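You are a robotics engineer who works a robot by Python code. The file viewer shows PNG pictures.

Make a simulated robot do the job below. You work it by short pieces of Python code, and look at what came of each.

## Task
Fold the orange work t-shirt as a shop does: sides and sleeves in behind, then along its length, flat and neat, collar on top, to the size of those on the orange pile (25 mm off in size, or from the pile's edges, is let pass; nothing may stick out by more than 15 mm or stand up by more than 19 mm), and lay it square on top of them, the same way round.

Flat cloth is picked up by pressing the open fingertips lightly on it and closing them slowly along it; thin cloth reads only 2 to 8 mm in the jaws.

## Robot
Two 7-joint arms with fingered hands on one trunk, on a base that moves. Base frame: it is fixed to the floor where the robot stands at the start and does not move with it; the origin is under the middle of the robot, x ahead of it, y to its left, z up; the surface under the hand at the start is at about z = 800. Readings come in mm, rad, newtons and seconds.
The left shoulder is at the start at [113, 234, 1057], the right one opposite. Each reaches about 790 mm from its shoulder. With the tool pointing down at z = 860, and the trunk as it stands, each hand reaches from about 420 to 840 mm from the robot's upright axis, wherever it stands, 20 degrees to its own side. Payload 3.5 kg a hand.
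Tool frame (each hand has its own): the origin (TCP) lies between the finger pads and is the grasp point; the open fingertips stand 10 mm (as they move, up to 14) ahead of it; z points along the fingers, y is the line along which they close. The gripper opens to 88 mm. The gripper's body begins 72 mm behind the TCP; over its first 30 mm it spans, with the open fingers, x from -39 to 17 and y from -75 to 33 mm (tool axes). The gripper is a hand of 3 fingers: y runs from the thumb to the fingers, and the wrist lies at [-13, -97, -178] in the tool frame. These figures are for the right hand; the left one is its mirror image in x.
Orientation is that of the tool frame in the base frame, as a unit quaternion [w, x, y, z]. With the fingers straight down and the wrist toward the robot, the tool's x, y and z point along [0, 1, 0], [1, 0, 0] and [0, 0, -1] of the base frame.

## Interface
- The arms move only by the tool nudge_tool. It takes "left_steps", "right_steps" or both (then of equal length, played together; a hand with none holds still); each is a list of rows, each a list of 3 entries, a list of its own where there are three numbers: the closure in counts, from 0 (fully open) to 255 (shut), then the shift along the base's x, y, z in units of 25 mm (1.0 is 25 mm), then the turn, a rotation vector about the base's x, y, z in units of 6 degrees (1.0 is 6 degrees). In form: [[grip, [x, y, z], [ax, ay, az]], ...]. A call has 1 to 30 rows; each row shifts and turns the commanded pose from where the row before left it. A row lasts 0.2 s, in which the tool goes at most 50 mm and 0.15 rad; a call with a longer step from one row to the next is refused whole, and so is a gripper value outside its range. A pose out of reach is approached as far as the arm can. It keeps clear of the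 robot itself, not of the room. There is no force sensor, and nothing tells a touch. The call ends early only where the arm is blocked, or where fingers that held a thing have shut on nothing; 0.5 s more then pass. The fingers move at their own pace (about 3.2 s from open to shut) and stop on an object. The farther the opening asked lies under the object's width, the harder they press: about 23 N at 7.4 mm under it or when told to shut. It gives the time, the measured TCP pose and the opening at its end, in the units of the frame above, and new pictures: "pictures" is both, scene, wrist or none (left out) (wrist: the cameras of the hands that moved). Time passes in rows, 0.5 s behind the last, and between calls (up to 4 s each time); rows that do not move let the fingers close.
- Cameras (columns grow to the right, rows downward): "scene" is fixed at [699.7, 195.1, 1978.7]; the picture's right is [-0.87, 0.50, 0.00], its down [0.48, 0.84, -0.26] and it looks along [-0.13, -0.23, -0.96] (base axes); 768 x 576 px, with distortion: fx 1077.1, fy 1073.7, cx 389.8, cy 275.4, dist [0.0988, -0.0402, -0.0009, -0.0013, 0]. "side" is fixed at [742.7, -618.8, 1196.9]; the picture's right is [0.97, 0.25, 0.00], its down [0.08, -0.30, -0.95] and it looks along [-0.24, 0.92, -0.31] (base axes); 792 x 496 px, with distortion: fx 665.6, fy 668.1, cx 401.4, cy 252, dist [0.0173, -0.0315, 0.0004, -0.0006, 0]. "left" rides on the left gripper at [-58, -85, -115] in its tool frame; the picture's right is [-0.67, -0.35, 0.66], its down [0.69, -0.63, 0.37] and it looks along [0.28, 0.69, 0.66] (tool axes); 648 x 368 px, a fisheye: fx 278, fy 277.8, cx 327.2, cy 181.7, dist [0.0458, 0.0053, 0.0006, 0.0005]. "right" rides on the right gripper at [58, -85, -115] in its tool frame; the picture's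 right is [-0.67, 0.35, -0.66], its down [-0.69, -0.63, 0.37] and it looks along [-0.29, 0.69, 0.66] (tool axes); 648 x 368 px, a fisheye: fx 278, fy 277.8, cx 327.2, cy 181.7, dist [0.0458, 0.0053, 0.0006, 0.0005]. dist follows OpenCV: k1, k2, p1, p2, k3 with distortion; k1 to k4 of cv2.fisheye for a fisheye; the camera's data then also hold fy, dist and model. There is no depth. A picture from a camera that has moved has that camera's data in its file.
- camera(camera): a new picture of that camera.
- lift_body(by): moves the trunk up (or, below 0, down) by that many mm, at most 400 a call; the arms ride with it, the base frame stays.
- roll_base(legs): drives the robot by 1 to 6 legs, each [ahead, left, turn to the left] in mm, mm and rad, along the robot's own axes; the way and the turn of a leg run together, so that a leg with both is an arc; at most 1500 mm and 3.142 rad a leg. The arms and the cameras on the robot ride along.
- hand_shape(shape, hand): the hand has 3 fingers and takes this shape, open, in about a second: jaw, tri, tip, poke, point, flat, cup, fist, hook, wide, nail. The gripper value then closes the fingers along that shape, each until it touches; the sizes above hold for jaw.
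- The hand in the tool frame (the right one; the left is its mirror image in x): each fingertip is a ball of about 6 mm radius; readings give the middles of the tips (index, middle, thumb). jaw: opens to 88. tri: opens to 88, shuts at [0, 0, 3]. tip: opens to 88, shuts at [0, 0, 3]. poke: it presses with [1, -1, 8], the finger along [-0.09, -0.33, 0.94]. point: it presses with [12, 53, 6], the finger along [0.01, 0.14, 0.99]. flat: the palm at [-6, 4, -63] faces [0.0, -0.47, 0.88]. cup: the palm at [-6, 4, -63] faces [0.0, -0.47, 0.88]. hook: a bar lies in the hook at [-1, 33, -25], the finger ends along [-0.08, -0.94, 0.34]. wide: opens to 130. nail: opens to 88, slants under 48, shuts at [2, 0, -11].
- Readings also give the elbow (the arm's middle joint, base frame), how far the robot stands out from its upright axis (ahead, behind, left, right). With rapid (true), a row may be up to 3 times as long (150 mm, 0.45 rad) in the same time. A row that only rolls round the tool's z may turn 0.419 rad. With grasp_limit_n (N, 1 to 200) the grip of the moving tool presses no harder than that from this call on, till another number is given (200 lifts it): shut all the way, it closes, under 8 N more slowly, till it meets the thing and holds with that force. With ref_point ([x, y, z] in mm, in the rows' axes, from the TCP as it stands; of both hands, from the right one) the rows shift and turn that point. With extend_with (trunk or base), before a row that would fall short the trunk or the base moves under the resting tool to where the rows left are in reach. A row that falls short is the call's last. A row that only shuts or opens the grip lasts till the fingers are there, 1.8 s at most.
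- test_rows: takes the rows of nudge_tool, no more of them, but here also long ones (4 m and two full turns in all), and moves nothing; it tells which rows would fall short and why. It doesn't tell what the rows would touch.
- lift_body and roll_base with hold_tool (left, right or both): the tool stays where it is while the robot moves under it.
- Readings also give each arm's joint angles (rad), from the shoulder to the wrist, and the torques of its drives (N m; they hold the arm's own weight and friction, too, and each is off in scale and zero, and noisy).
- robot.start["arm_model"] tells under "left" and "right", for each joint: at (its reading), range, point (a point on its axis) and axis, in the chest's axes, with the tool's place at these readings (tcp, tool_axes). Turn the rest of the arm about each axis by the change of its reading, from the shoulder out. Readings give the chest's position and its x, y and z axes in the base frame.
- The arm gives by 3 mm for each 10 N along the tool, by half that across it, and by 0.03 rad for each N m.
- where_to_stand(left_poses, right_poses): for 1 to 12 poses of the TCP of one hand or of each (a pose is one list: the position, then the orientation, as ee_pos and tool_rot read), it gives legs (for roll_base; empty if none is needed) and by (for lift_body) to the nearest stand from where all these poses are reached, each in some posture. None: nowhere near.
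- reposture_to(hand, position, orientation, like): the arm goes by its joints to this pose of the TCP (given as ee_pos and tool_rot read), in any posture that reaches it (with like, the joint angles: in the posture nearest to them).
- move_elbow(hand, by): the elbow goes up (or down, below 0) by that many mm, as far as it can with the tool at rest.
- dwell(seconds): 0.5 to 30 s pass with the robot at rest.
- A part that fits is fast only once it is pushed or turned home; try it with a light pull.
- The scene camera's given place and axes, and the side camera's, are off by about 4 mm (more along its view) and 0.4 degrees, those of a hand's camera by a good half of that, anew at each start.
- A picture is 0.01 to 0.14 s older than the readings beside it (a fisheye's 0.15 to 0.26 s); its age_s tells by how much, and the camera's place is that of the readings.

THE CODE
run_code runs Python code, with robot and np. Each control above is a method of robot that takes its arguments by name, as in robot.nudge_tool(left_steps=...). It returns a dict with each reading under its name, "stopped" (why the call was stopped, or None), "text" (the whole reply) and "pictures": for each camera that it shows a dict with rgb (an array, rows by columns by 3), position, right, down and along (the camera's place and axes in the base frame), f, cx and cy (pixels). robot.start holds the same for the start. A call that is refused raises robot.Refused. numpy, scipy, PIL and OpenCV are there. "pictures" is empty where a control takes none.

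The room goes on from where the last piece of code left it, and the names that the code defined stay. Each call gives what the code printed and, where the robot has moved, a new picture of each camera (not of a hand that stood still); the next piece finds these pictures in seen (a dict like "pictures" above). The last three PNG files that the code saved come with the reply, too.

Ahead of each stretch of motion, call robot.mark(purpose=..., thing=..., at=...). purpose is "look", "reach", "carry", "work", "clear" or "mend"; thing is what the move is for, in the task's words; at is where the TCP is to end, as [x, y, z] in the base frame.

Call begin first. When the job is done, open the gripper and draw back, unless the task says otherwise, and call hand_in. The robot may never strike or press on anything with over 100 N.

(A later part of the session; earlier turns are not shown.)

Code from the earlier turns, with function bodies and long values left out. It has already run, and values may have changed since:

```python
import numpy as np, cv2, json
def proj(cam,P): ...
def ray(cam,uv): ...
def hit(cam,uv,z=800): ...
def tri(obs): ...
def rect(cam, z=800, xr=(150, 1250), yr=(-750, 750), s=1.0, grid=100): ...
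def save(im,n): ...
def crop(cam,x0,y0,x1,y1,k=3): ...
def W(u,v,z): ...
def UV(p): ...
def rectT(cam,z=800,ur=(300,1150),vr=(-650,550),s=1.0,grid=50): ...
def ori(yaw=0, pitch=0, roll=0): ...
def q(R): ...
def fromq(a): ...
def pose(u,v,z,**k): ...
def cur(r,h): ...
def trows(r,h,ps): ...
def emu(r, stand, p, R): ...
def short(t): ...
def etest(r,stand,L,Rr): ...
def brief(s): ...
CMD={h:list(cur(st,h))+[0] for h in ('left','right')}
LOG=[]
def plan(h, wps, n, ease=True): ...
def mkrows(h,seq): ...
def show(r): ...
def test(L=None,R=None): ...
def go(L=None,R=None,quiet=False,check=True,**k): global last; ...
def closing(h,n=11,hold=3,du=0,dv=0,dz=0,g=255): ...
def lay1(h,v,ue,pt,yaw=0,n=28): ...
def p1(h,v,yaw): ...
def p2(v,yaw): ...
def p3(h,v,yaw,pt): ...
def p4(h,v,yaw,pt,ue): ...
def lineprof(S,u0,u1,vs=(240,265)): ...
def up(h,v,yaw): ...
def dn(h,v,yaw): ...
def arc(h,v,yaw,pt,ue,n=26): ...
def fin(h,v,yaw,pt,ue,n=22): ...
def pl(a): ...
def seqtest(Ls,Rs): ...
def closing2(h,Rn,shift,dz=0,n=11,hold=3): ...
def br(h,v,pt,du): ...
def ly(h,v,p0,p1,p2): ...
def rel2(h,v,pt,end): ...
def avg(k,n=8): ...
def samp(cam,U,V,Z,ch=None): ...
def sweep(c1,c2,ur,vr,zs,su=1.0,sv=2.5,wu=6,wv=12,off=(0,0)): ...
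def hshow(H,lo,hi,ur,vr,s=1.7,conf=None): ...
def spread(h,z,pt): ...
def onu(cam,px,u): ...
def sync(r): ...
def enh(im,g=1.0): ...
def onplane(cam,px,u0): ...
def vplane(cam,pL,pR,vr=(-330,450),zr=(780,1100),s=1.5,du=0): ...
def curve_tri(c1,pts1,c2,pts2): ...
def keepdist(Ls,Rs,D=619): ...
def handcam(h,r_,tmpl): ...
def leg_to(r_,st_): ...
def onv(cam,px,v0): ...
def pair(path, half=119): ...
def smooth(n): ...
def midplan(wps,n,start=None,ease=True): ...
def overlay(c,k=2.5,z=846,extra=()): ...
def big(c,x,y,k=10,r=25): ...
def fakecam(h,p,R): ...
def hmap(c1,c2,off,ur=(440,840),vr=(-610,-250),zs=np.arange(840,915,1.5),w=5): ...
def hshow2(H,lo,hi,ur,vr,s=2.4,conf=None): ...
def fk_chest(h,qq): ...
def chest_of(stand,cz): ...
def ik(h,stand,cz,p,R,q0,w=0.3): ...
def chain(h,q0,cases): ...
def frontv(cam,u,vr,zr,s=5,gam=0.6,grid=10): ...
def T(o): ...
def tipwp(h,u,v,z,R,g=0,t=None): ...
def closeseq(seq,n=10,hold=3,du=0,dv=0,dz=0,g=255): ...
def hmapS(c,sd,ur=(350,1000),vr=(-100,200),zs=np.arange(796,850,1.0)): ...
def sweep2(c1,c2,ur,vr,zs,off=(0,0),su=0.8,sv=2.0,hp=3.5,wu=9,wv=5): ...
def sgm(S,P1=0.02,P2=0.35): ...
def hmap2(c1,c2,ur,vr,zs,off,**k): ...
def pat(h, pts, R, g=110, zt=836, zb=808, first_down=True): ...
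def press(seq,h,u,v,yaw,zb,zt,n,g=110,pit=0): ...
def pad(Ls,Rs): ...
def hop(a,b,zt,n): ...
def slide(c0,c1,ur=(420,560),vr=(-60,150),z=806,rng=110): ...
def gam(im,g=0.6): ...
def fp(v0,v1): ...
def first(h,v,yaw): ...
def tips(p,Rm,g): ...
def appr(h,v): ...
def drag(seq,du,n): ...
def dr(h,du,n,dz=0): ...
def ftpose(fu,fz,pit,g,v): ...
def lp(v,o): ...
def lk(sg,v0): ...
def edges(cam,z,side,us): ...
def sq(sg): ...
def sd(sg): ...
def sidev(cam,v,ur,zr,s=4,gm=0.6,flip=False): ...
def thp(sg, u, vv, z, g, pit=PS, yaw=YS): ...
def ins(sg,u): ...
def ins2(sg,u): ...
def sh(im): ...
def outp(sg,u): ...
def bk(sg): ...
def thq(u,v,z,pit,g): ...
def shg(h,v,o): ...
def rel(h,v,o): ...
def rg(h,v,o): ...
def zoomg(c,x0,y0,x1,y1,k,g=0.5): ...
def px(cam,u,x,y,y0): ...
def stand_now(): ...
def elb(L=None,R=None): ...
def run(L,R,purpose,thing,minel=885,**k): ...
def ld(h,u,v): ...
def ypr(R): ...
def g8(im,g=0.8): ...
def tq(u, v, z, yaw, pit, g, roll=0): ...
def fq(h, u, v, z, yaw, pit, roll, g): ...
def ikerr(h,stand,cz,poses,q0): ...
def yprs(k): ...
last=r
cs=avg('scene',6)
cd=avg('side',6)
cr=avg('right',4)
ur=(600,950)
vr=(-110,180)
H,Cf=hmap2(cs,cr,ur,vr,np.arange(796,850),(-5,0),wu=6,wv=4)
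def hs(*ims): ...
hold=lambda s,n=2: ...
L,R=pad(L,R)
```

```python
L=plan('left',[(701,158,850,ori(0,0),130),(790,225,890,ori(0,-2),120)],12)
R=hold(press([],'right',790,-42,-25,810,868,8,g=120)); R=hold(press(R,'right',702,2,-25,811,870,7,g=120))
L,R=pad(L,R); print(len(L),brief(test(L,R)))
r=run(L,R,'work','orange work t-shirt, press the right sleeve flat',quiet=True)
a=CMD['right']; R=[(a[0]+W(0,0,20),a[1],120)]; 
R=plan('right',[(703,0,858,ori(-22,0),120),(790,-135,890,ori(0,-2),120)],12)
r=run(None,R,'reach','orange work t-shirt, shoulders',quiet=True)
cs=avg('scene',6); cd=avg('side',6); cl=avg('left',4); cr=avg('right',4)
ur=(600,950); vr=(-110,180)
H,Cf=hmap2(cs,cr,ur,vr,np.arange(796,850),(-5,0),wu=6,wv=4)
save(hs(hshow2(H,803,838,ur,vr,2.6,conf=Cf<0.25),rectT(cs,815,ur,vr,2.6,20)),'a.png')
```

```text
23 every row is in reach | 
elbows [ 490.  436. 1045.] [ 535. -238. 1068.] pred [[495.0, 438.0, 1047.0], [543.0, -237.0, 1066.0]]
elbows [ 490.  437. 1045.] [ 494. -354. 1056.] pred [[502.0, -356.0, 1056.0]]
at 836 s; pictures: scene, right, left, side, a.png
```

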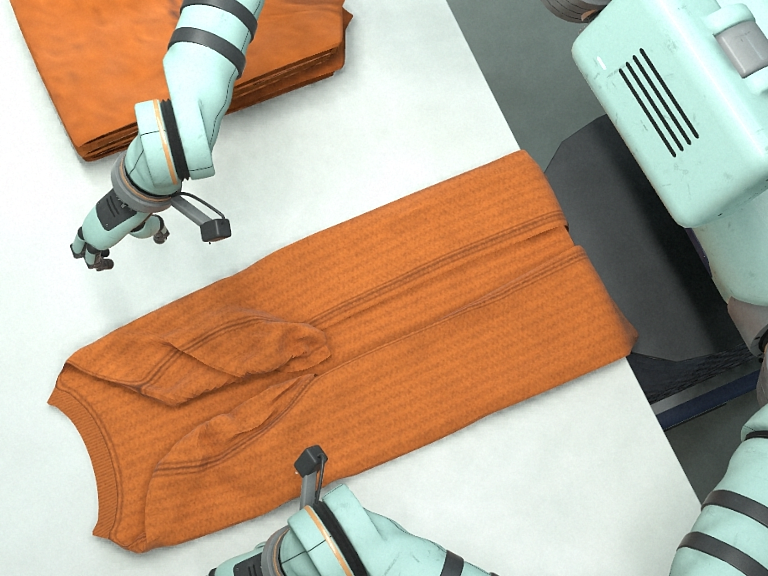

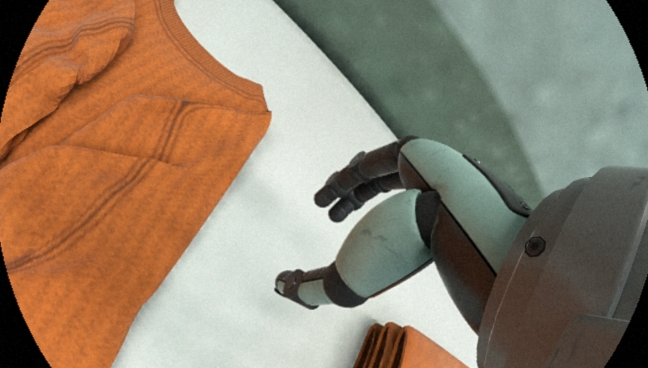

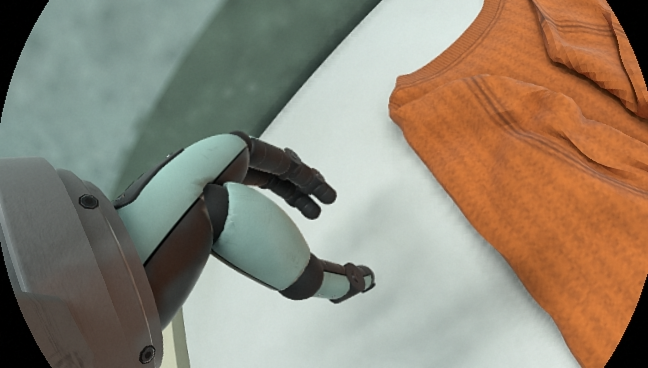

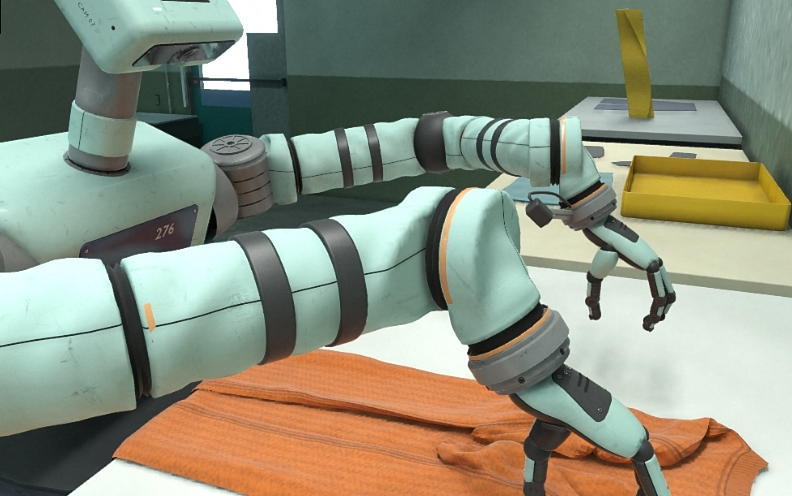

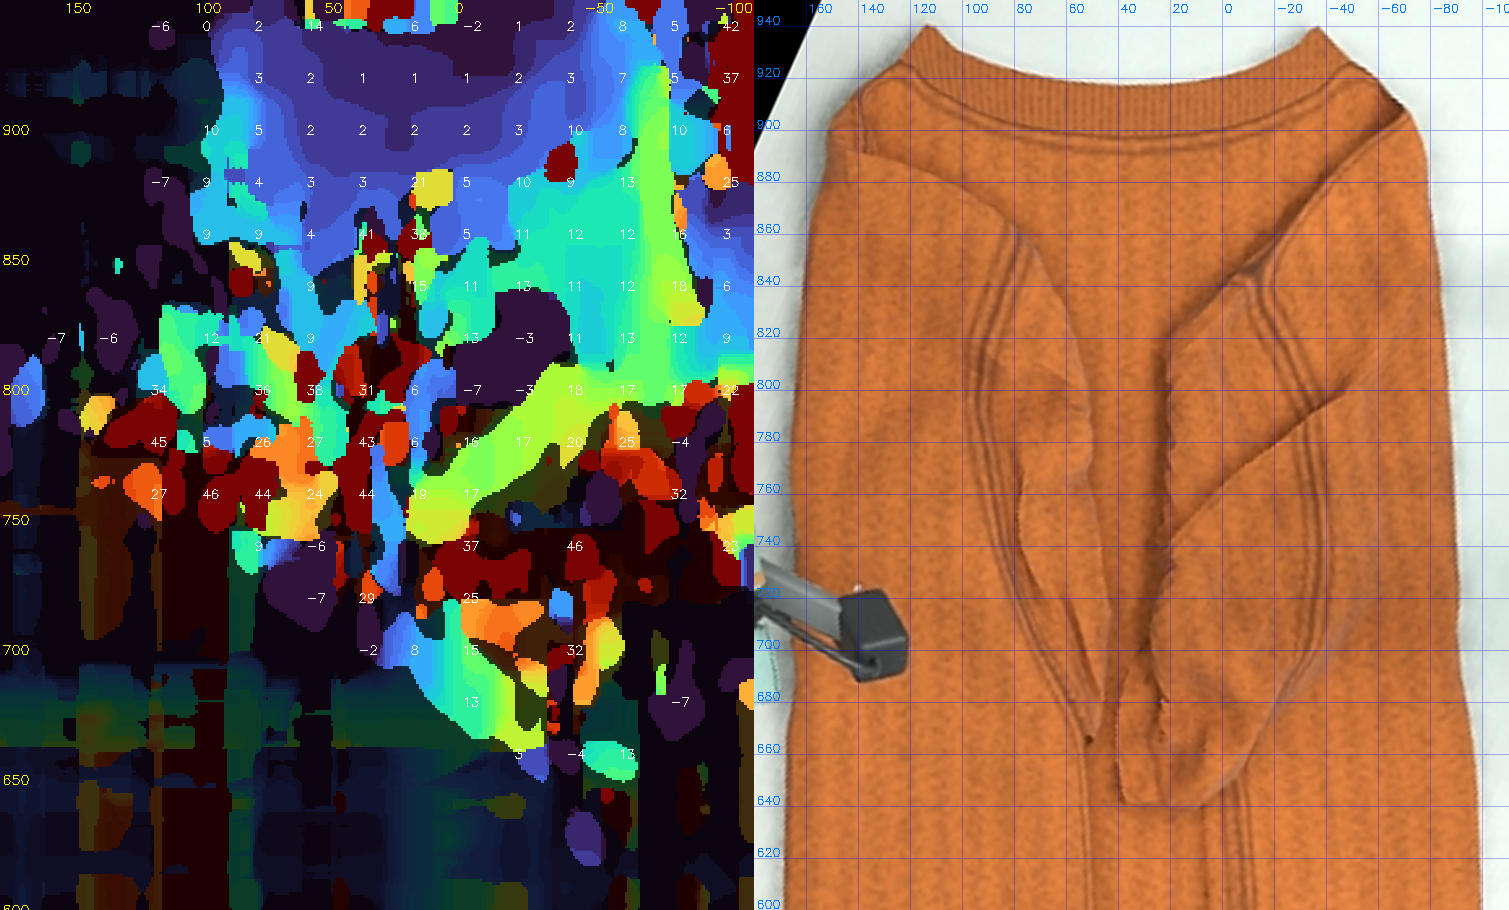

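```python
cs0=avg('scene',6)
Rp=ori(0,-4)
L=plan('left',[(880,150,862,Rp,125),(893,142,838,Rp,125),(893,142,812,Rp,125)],11)
R=plan('right',[(880,-74,862,Rp,125),(894,-65,838,Rp,125),(894,-65,812,Rp,125)],11)
r=run(L,R,'reach','orange work t-shirt, both shoulders')
if r:
    cs=avg('scene',3); cl=avg('left',3); cr=avg('right',3)
    save(np.hstack([zoomg(cl,230,100,490,340,3,0.7),zoomg(cr,160,100,420,340,3,0.7)]),'a.png')
```

```text
left uvz [895.3 140.9 811.8] err [ 2.3 -1.1 -0.2] rot [ 0.1 -0.3 -0.2] w 45.1 tips [[-5.0, 28.5, 3.0], [9.0, 28.2, 2.2], [0.3, -29.5, 3.4]] 
   q [1.848, 0.469, -1.203, 0.609, 1.534, -1.281, 0.946] tq [24.71, 2.28, 2.18, 0.6, 0.04, 0.13, 0.06]
right uvz [895.8 -65.  812.4] err [ 1.8 -0.   0.4] rot [ 0.1  0.1 -0.1] w 44.9 tips [[5.5, 28.3, 3.1], [-9.2, 29.4, 3.0], [-0.5, -29.0, 2.3]] 
   q [1.854, 0.515, -1.257, 0.654, 1.578, -1.274, 0.974] tq [17.27, 4.1, 3.04, -0.9, -0.21, 0.02, 0.0]
t 839.0 stopped None chest [186.5, 17.6, 999.6] base [110.4, 24.1, -0.107]
elbows [542. 270. 998.] [ 545. -200. 1001.] pred [[549.0, 278.0, 997.0], [552.0, -205.0, 1001.0]]
at 839 s; pictures: scene, right, left, side, a.png
```

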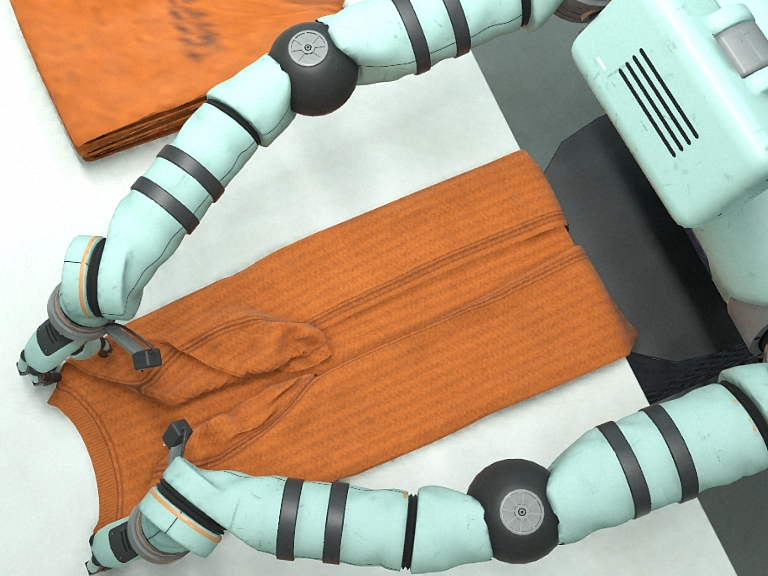

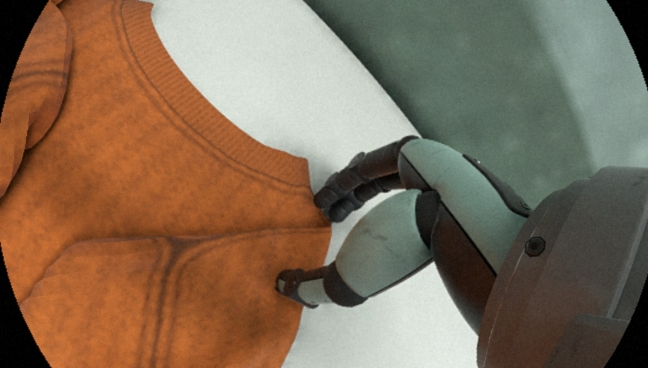

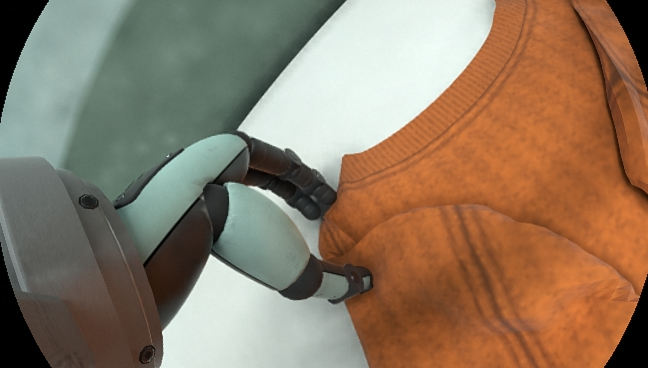

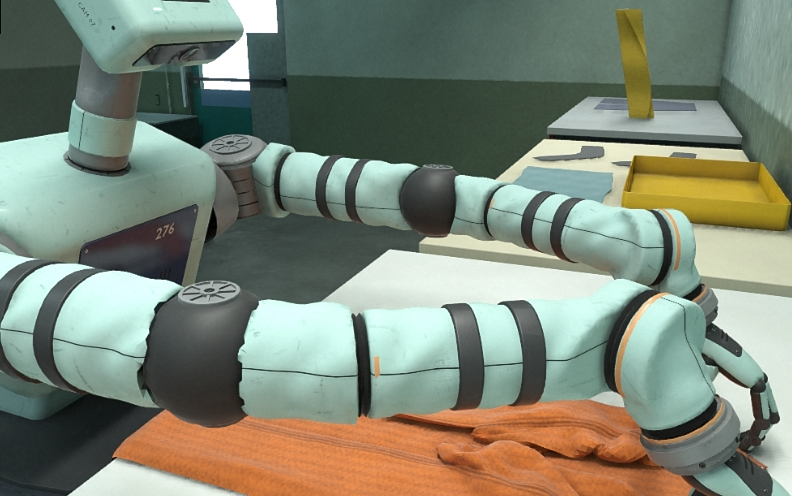

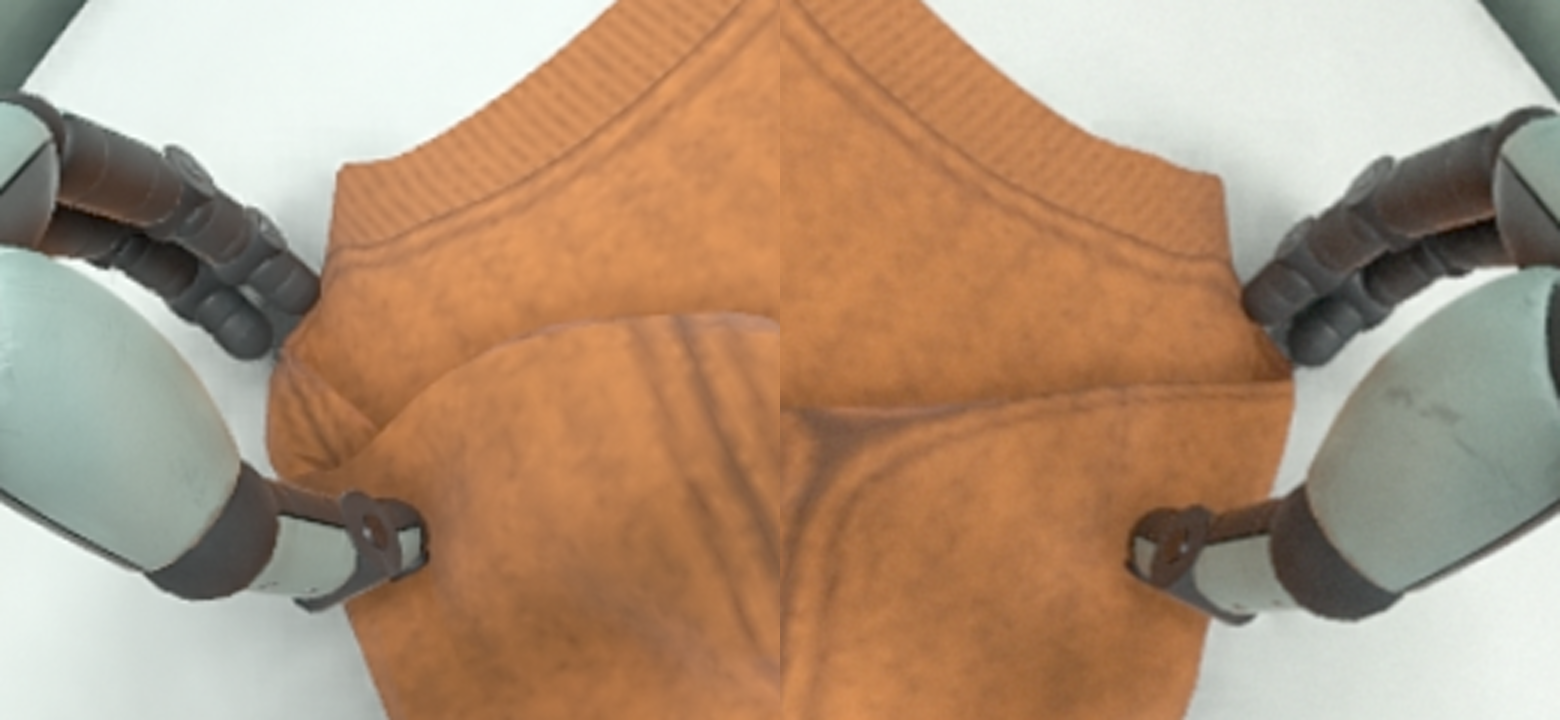

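```python
def dn(h,dz): p,Rm,g=CMD[h]; return [(p+W(0,0,dz),Rm,g)]
L=closeseq(dn('left',-4),n=10,hold=3,du=-13); R=closeseq(dn('right',-4),n=10,hold=3,du=-13)
r=run(L,R,'reach','orange work t-shirt, both shoulders')
cl=avg('left',3); cr=avg('right',3)
save(np.hstack([zoomg(cl,230,100,490,340,3,0.7),zoomg(cr,160,100,420,340,3,0.7)]),'a.png')
```

```text
left uvz [881.5 140.3 810.1] err [ 1.5 -1.7  2.1] rot [ 0.1 -0.3 -0.2] w 7.6 tips [[-9.4, 9.3, 2.7], [8.6, 10.0, 2.9], [-1.0, -4.5, 0.4]] 
   q [1.833, 0.545, -1.262, 0.773, 1.543, -1.29, 1.054] tq [21.05, 2.14, 1.94, 0.6, 0.23, -0.1, 0.03]
right uvz [881.6 -65.7 810.6] err [ 0.6 -0.7  2.6] rot [ 0.1 -0.1 -0.1] w 9.9 tips [[4.3, 10.5, 2.7], [-8.8, 10.9, 3.3], [1.5, -2.7, 0.1]] 
   q [1.827, 0.585, -1.272, 0.815, 1.555, -1.295, 1.079] tq [14.12, 2.72, 2.13, -0.57, 0.14, -0.26, -0.07]
t 842.2 stopped None chest [184.7, 17.7, 1001.4] base [110.4, 24.1, -0.107]
elbows [ 540.  293. 1000.] [ 544. -223. 1002.] pred [[548.0, 300.0, 993.0], [551.0, -226.0, 998.0]]
at 843 s; pictures: scene, right, left, side, a.png
```

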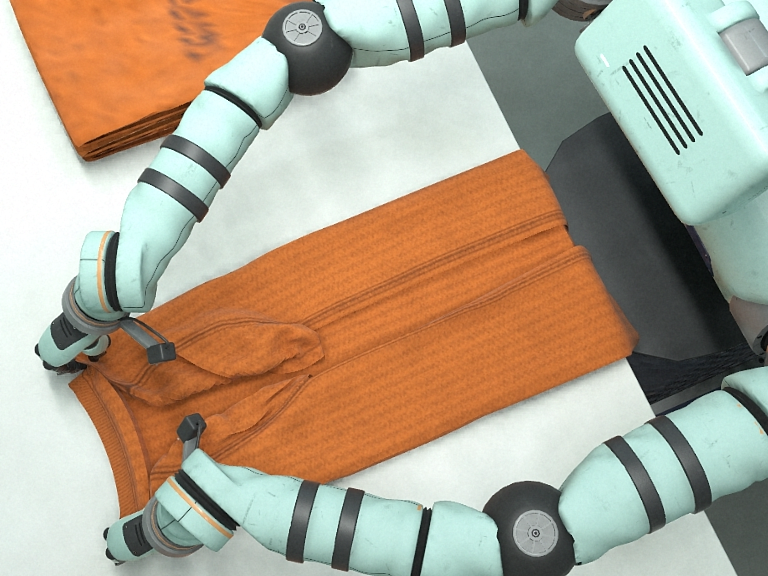

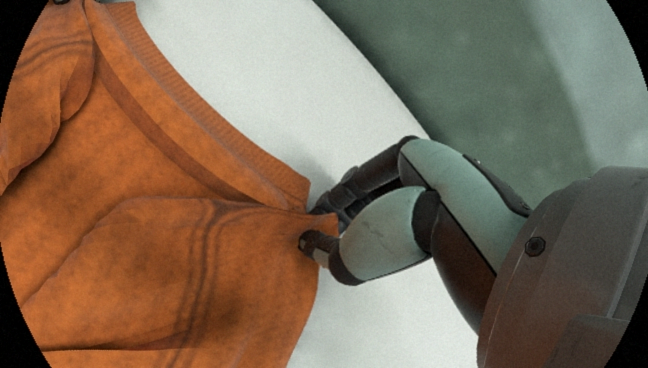

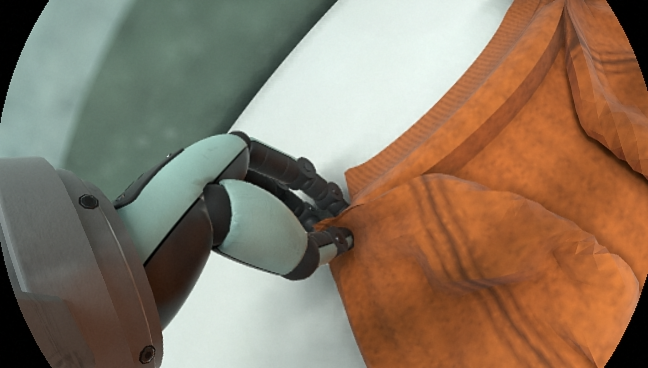

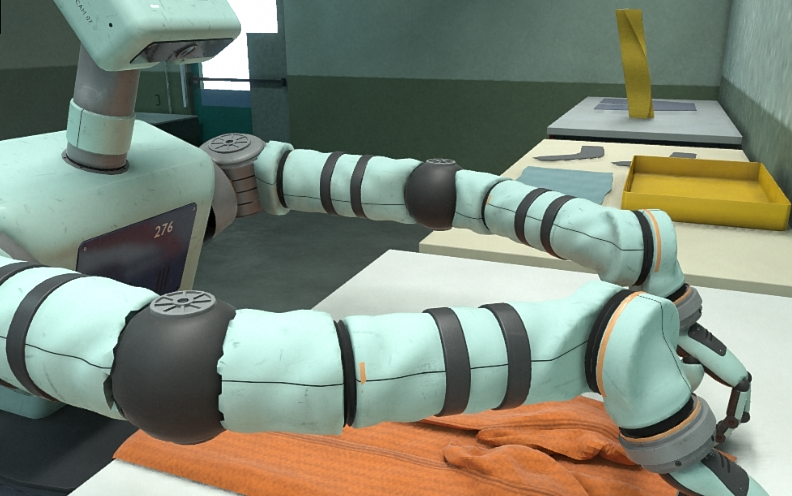

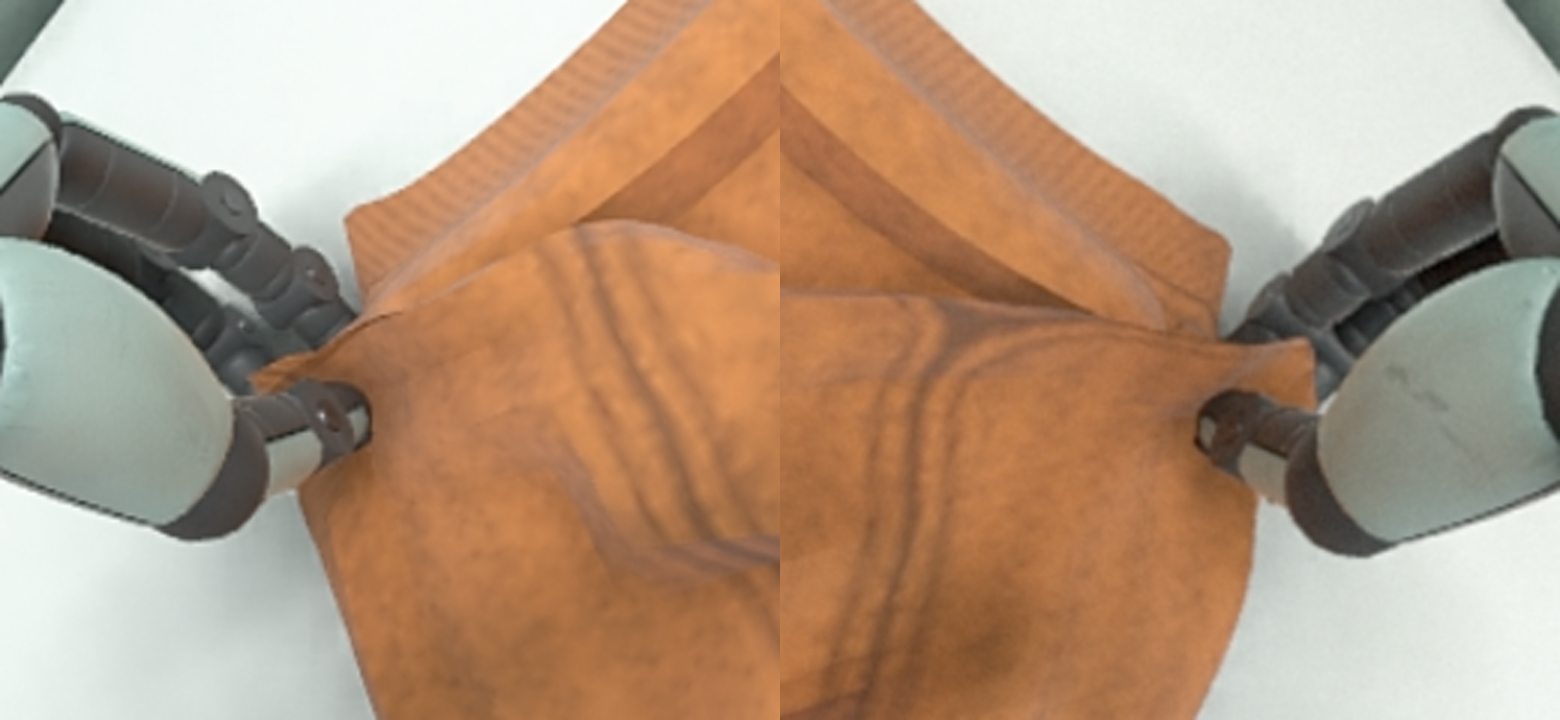

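```python
L=plan('left',[(878,142,850,ori(0,2),255),(866,142,925,ori(0,10),255),(854,142,1005,ori(0,18),255)],14)
R=plan('right',[(878,-67,850,ori(0,2),255),(866,-67,925,ori(0,10),255),(854,-67,1005,ori(0,18),255)],14)
r=run(L,R,'work','orange work t-shirt, fold along its length')
cs=avg('scene',5); cd=avg('side',3)
print(slide(cs0,cs,ur=(360,500),vr=(-60,140)))
save(rectT(cs,808,(280,1000),(-300,380),1.5,50),'a.png')
```

```text
left uvz [ 853.8  141.  1004.4] err [-0.2 -1.  -0.6] rot [0.2 0.1 0. ] w 5.8 tips [[-7.0, 9.8, 3.6], [8.6, 10.0, 2.9], [-1.3, -3.7, 1.7]] 
   q [2.044, 0.859, -1.232, 1.339, 1.391, -1.442, 1.436] tq [21.14, 2.93, 3.91, -0.36, -0.57, 0.0, 0.14]
right uvz [ 854.2  -67.9 1004.4] err [ 0.2 -0.9 -0.6] rot [-0.   0.2 -0.1] w 4.4 tips [[6.1, 9.5, 4.2], [-7.8, 9.5, 2.9], [2.1, -4.3, 0.8]] 
   q [2.077, 0.904, -1.302, 1.365, 1.417, -1.407, 1.454] tq [15.86, 3.57, 5.46, -2.32, -0.59, 0.0, 0.03]
t 848.8 stopped None chest [186.3, 17.5, 999.9] base [110.4, 24.1, -0.107]
elbows [ 516.  365. 1085.] [ 515. -293. 1095.] pred [[523.0, 367.0, 1084.0], [524.0, -294.0, 1086.0]]
(45.5, 0.0, 0.6069478988647461)
at 849 s; pictures: scene, right, left, side, a.png
```

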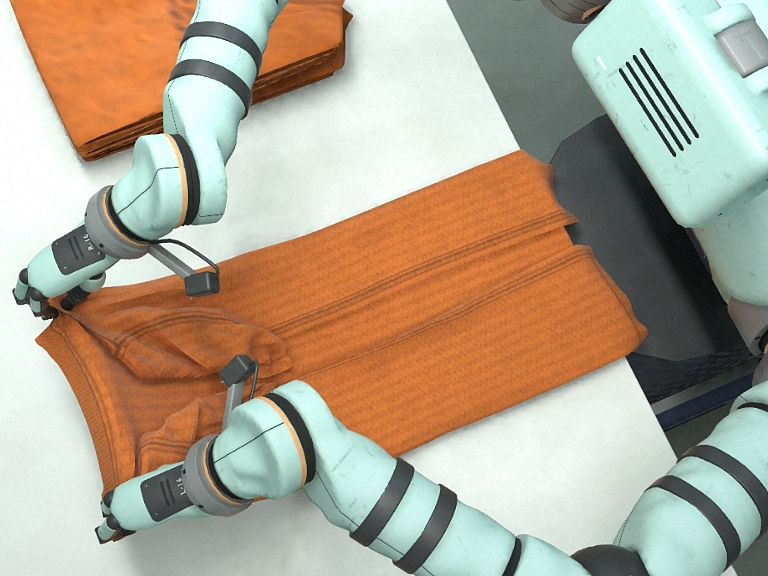

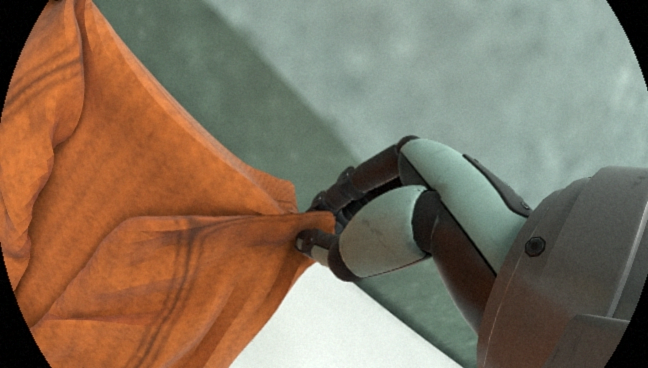

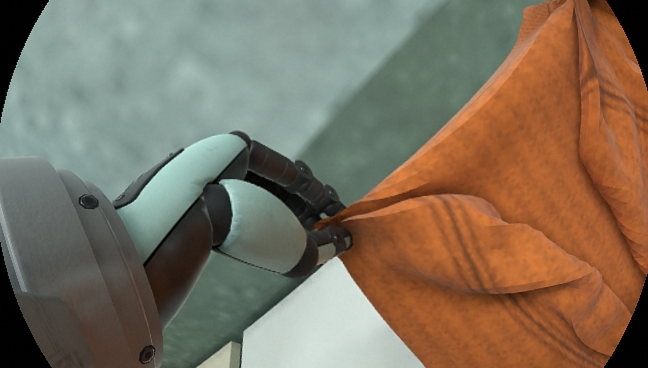

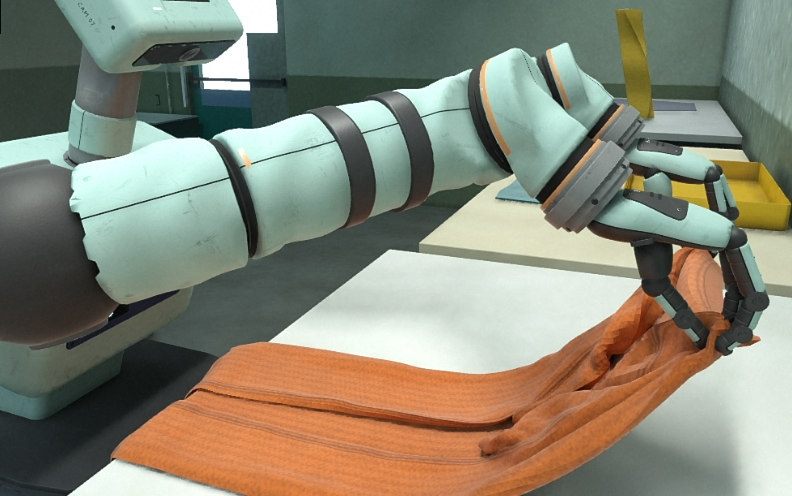

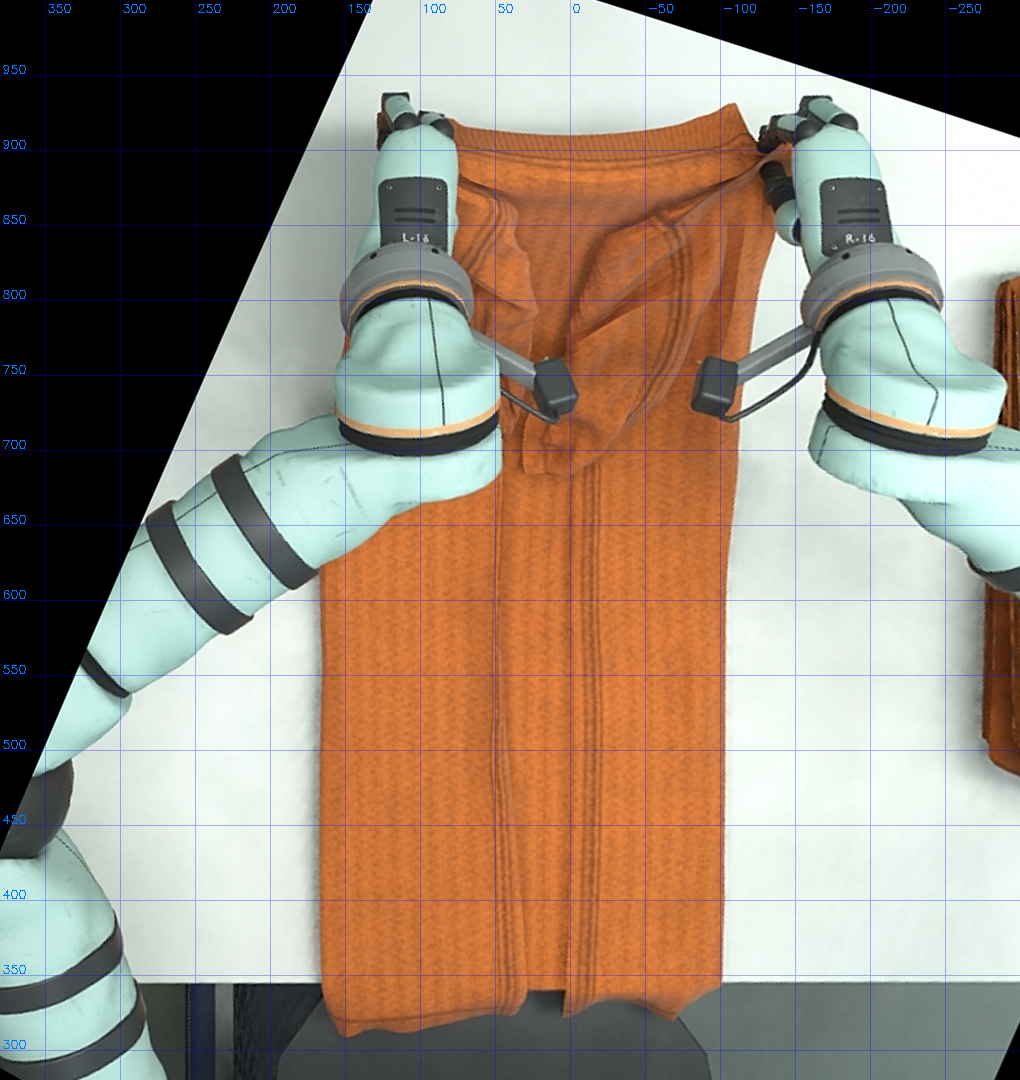

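```python
L=plan('left',[(853,142,1035,ori(0,22),255)],5)
R=plan('right',[(853,-67,1035,ori(0,22),255)],5)
r=run(L,R,'work','orange work t-shirt, fold along its length',quiet=True)
cs=avg('scene',5); cd=avg('side',3)
print(slide(cs0,cs,ur=(360,500),vr=(-60,140)))
save(rectT(cs,806,(280,760),(-160,230),2.4,20),'a.png')
```

```text
elbows [ 512.  368. 1098.] [ 511. -295. 1105.] pred [[519.0, 369.0, 1093.0], [518.0, -297.0, 1103.0]]
(92.0, 0.0, 0.30701950192451477)
at 851 s; pictures: scene, right, left, side, a.png
```

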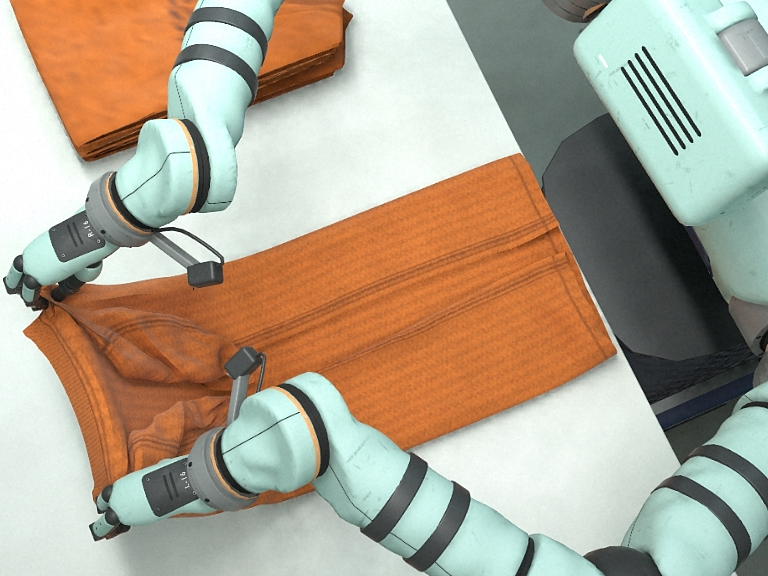

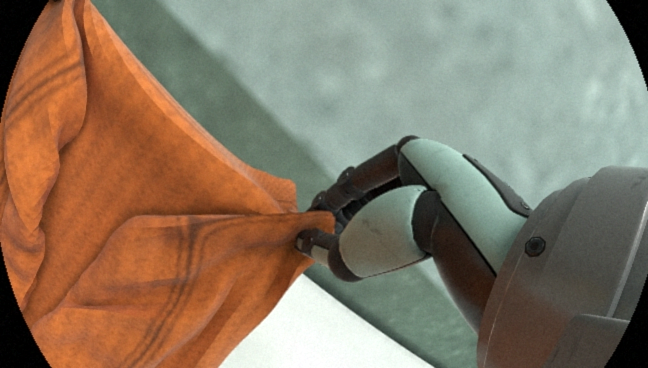

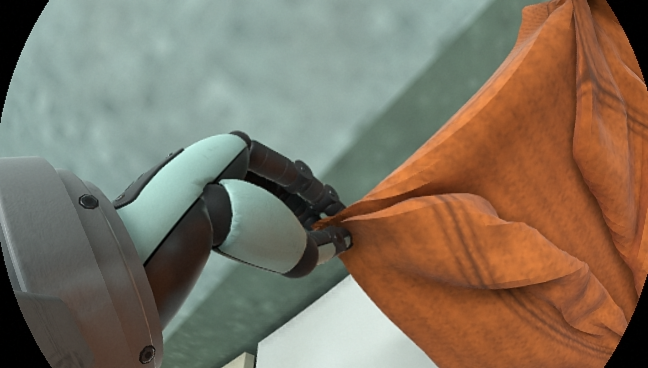

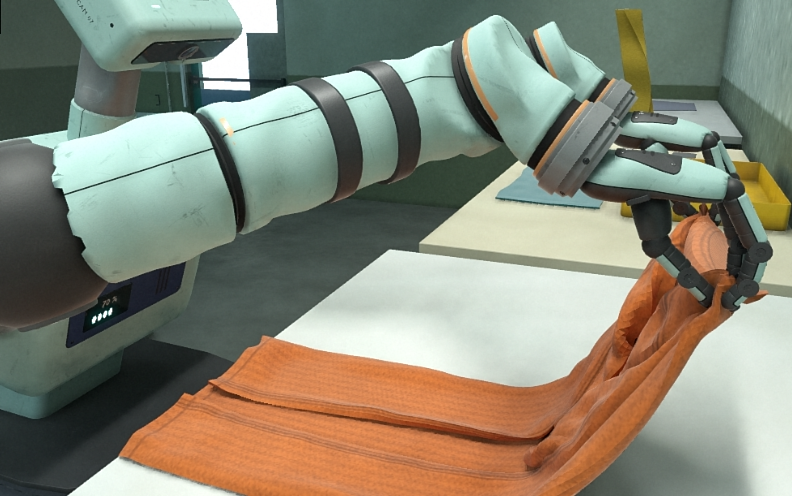

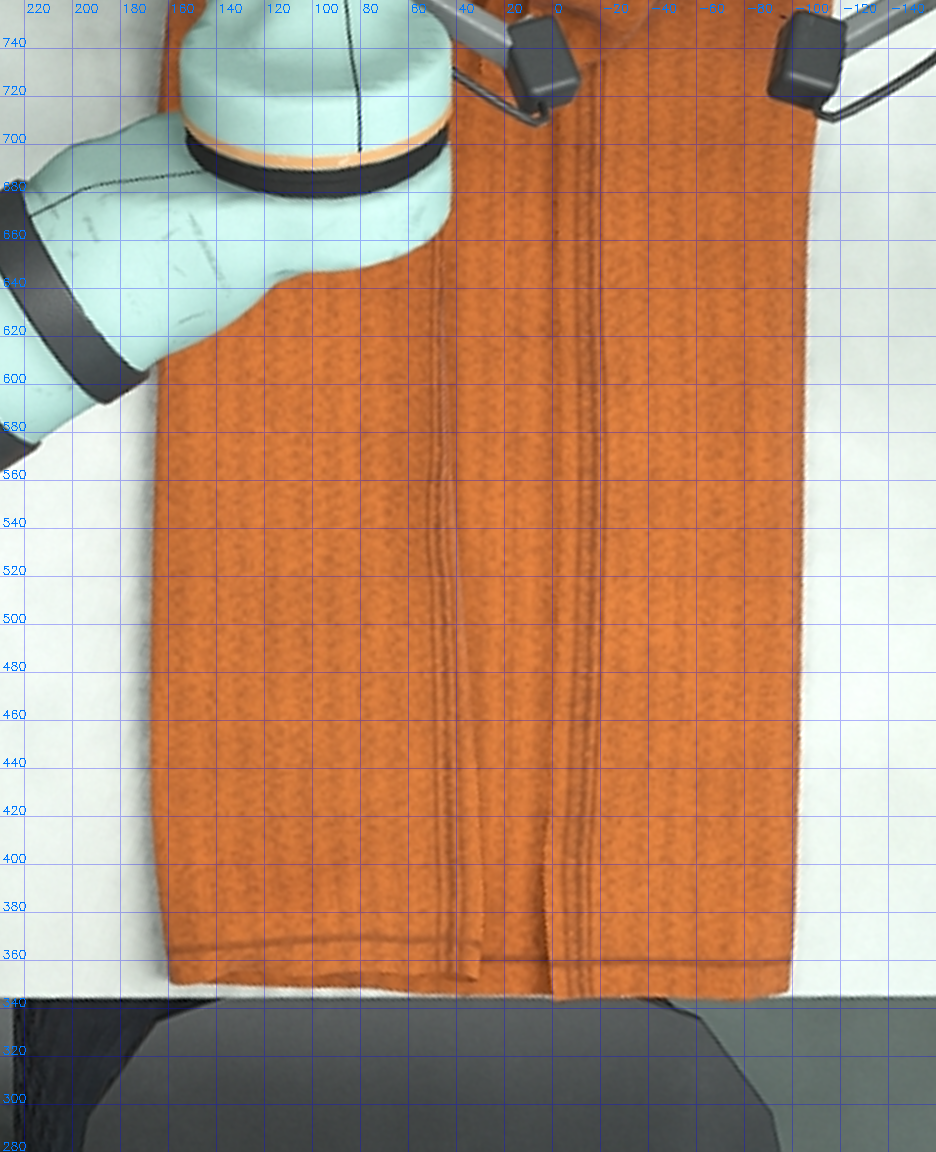

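```python
robot.mark(purpose='work',thing='orange work t-shirt, fold along its length',at=W(541,137,1035).tolist())
leg=leg_to(last,(-205,28,0)); print(leg)
r=robot.roll_base(legs=[leg]); last=r; LOG.append(r); sync(r); show(r); print(stand_now(),UV(np.array(r['left_elbow'])),UV(np.array(r['right_elbow'])))
cs=avg('scene',5); cd=avg('side',5); cl=avg('left',3); cr=avg('right',3)
save(rectT(cs,808,(280,800),(-200,280),2,50),'a.png')
```

```text
[-311.98826765662324, -7.437170714505608, -0.006446401379631428]
left uvz [ 537.4  126.7 1035.6] err [0. 0. 0.] rot [0. 0. 0.] w 5.5 tips [[-7.0, 9.8, 3.6], [8.6, 10.0, 2.9], [-1.3, -3.7, 1.7]] 
   q [2.079, 0.881, -1.236, 1.37, 1.354, -1.428, 1.461] tq [20.46, 1.93, 3.58, -1.16, -0.54, -0.01, 0.06]
right uvz [ 536.7  -82.5 1036.3] err [0. 0. 0.] rot [0. 0. 0.] w 4.4 tips [[6.1, 9.5, 4.2], [-7.8, 9.5, 2.9], [2.1, -4.3, 0.8]] 
   q [2.103, 0.922, -1.286, 1.389, 1.372, -1.407, 1.471] tq [15.09, 3.37, 5.38, -2.4, -0.6, 0.0, -0.03]
t 853.7 stopped None chest [-129.1, 44.6, 1001.5] base [-203.9, 52.8, -0.115]
((np.float64(-208.56643105940168), np.float64(29.378458692447634), np.float64(-0.089014644004467)), 1001.5) [ 198.88663468  356.80822096 1098.        ] [ 192.89502903 -306.13152039 1105.        ]
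at 854 s; pictures: scene, right, left, side, a.png
```

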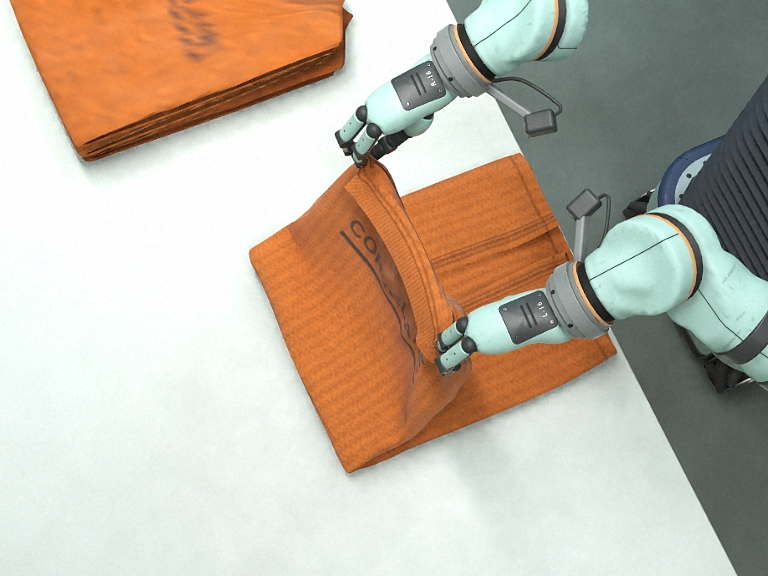

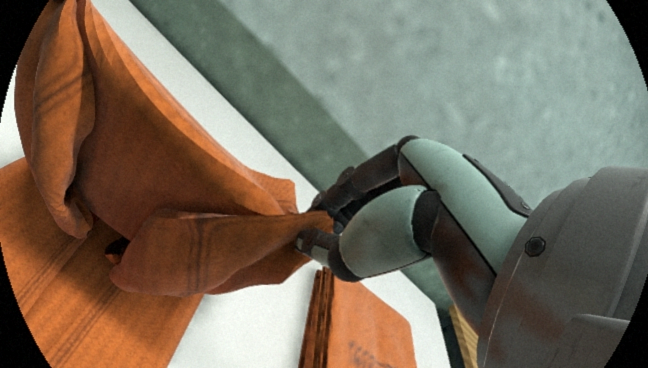

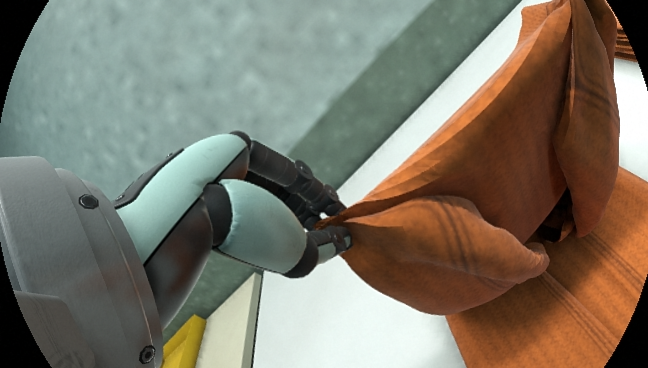

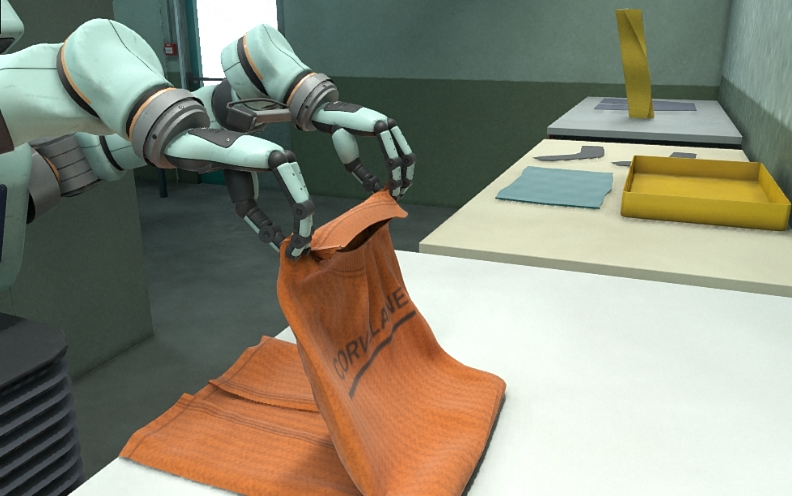

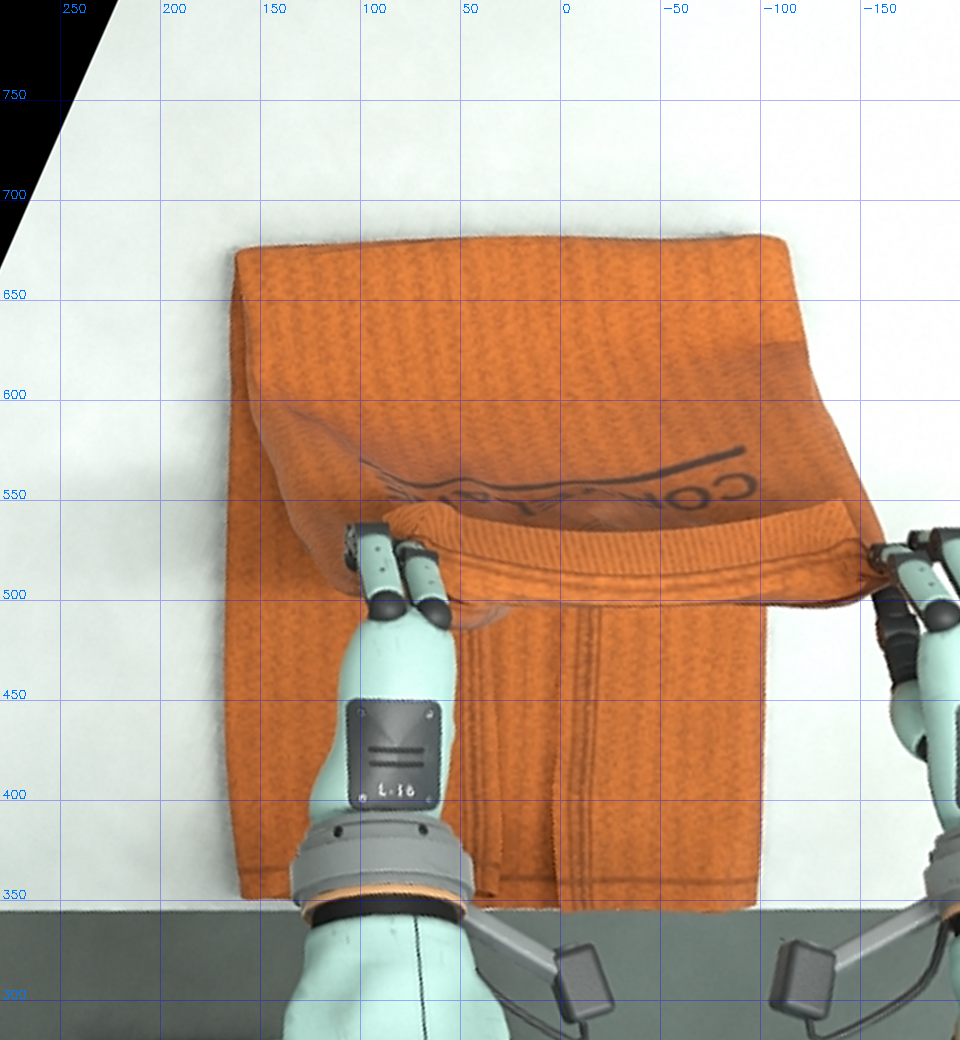

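```python
def both(keys,n,vl=137,vr_=-72,ease=True):
    return (plan('left',[(k[0],vl,k[1],ori(0,k[2]),255) for k in keys],n,ease),plan('right',[(k[0],vr_,k[1],ori(0,k[2]),255) for k in keys],n,ease))
L,R=both([(503,1034,30),(453,998,34),(405,925,41),(368,856,48)],22)
print(brief(test(L,R)),elb(L,R))
r=run(L,R,'work','orange work t-shirt, fold along its length')
if r:
    cs=avg('scene',5); cd=avg('side',5)
    save(rectT(cs,815,(280,720),(-160,230),2.4,20),'a.png')
```

```text
every row is in reach |  {'left': ([182.0, 429.0, 968.0], [182.0, 429.0, 968.0], [1.56, 1.01, -1.48, 2.34, 0.51, -2.08, 2.49]), 'right': ([188.0, -362.0, 976.0], [188.0, -362.0, 976.0], [1.62, 0.98, -1.53, 2.33, 0.55, -2.11, 2.54])}
left uvz [368.5 137.5 854.9] err [ 0.5  0.5 -1.1] rot [-0.2  0.3  0. ] w 5.5 tips [[-6.5, 10.8, 3.9], [8.2, 10.2, 4.5], [-0.8, -2.9, -0.3]] 
   q [1.574, 1.011, -1.48, 2.33, 0.517, -2.07, 2.489] tq [16.35, 2.25, 3.44, 1.43, -0.52, -0.32, 0.06]
right uvz [368.6 -71.9 855. ] err [ 0.6  0.1 -1. ] rot [-0.1  0.2 -0. ] w 4.4 tips [[6.1, 9.5, 4.2], [-7.8, 9.5, 2.9], [2.1, -4.3, 0.8]] 
   q [1.627, 0.99, -1.531, 2.32, 0.553, -2.1, 2.534] tq [12.19, 3.87, 4.95, 0.03, -0.6, -0.43, 0.01]
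t 858.9 stopped None chest [-129.3, 44.9, 1002.3] base [-203.7, 52.8, -0.115]
elbows [176. 430. 971.] [ 182. -362.  980.] pred [[182.0, 429.0, 968.0], [188.0, -362.0, 976.0]]
at 859 s; pictures: scene, right, left, side, a.png
```

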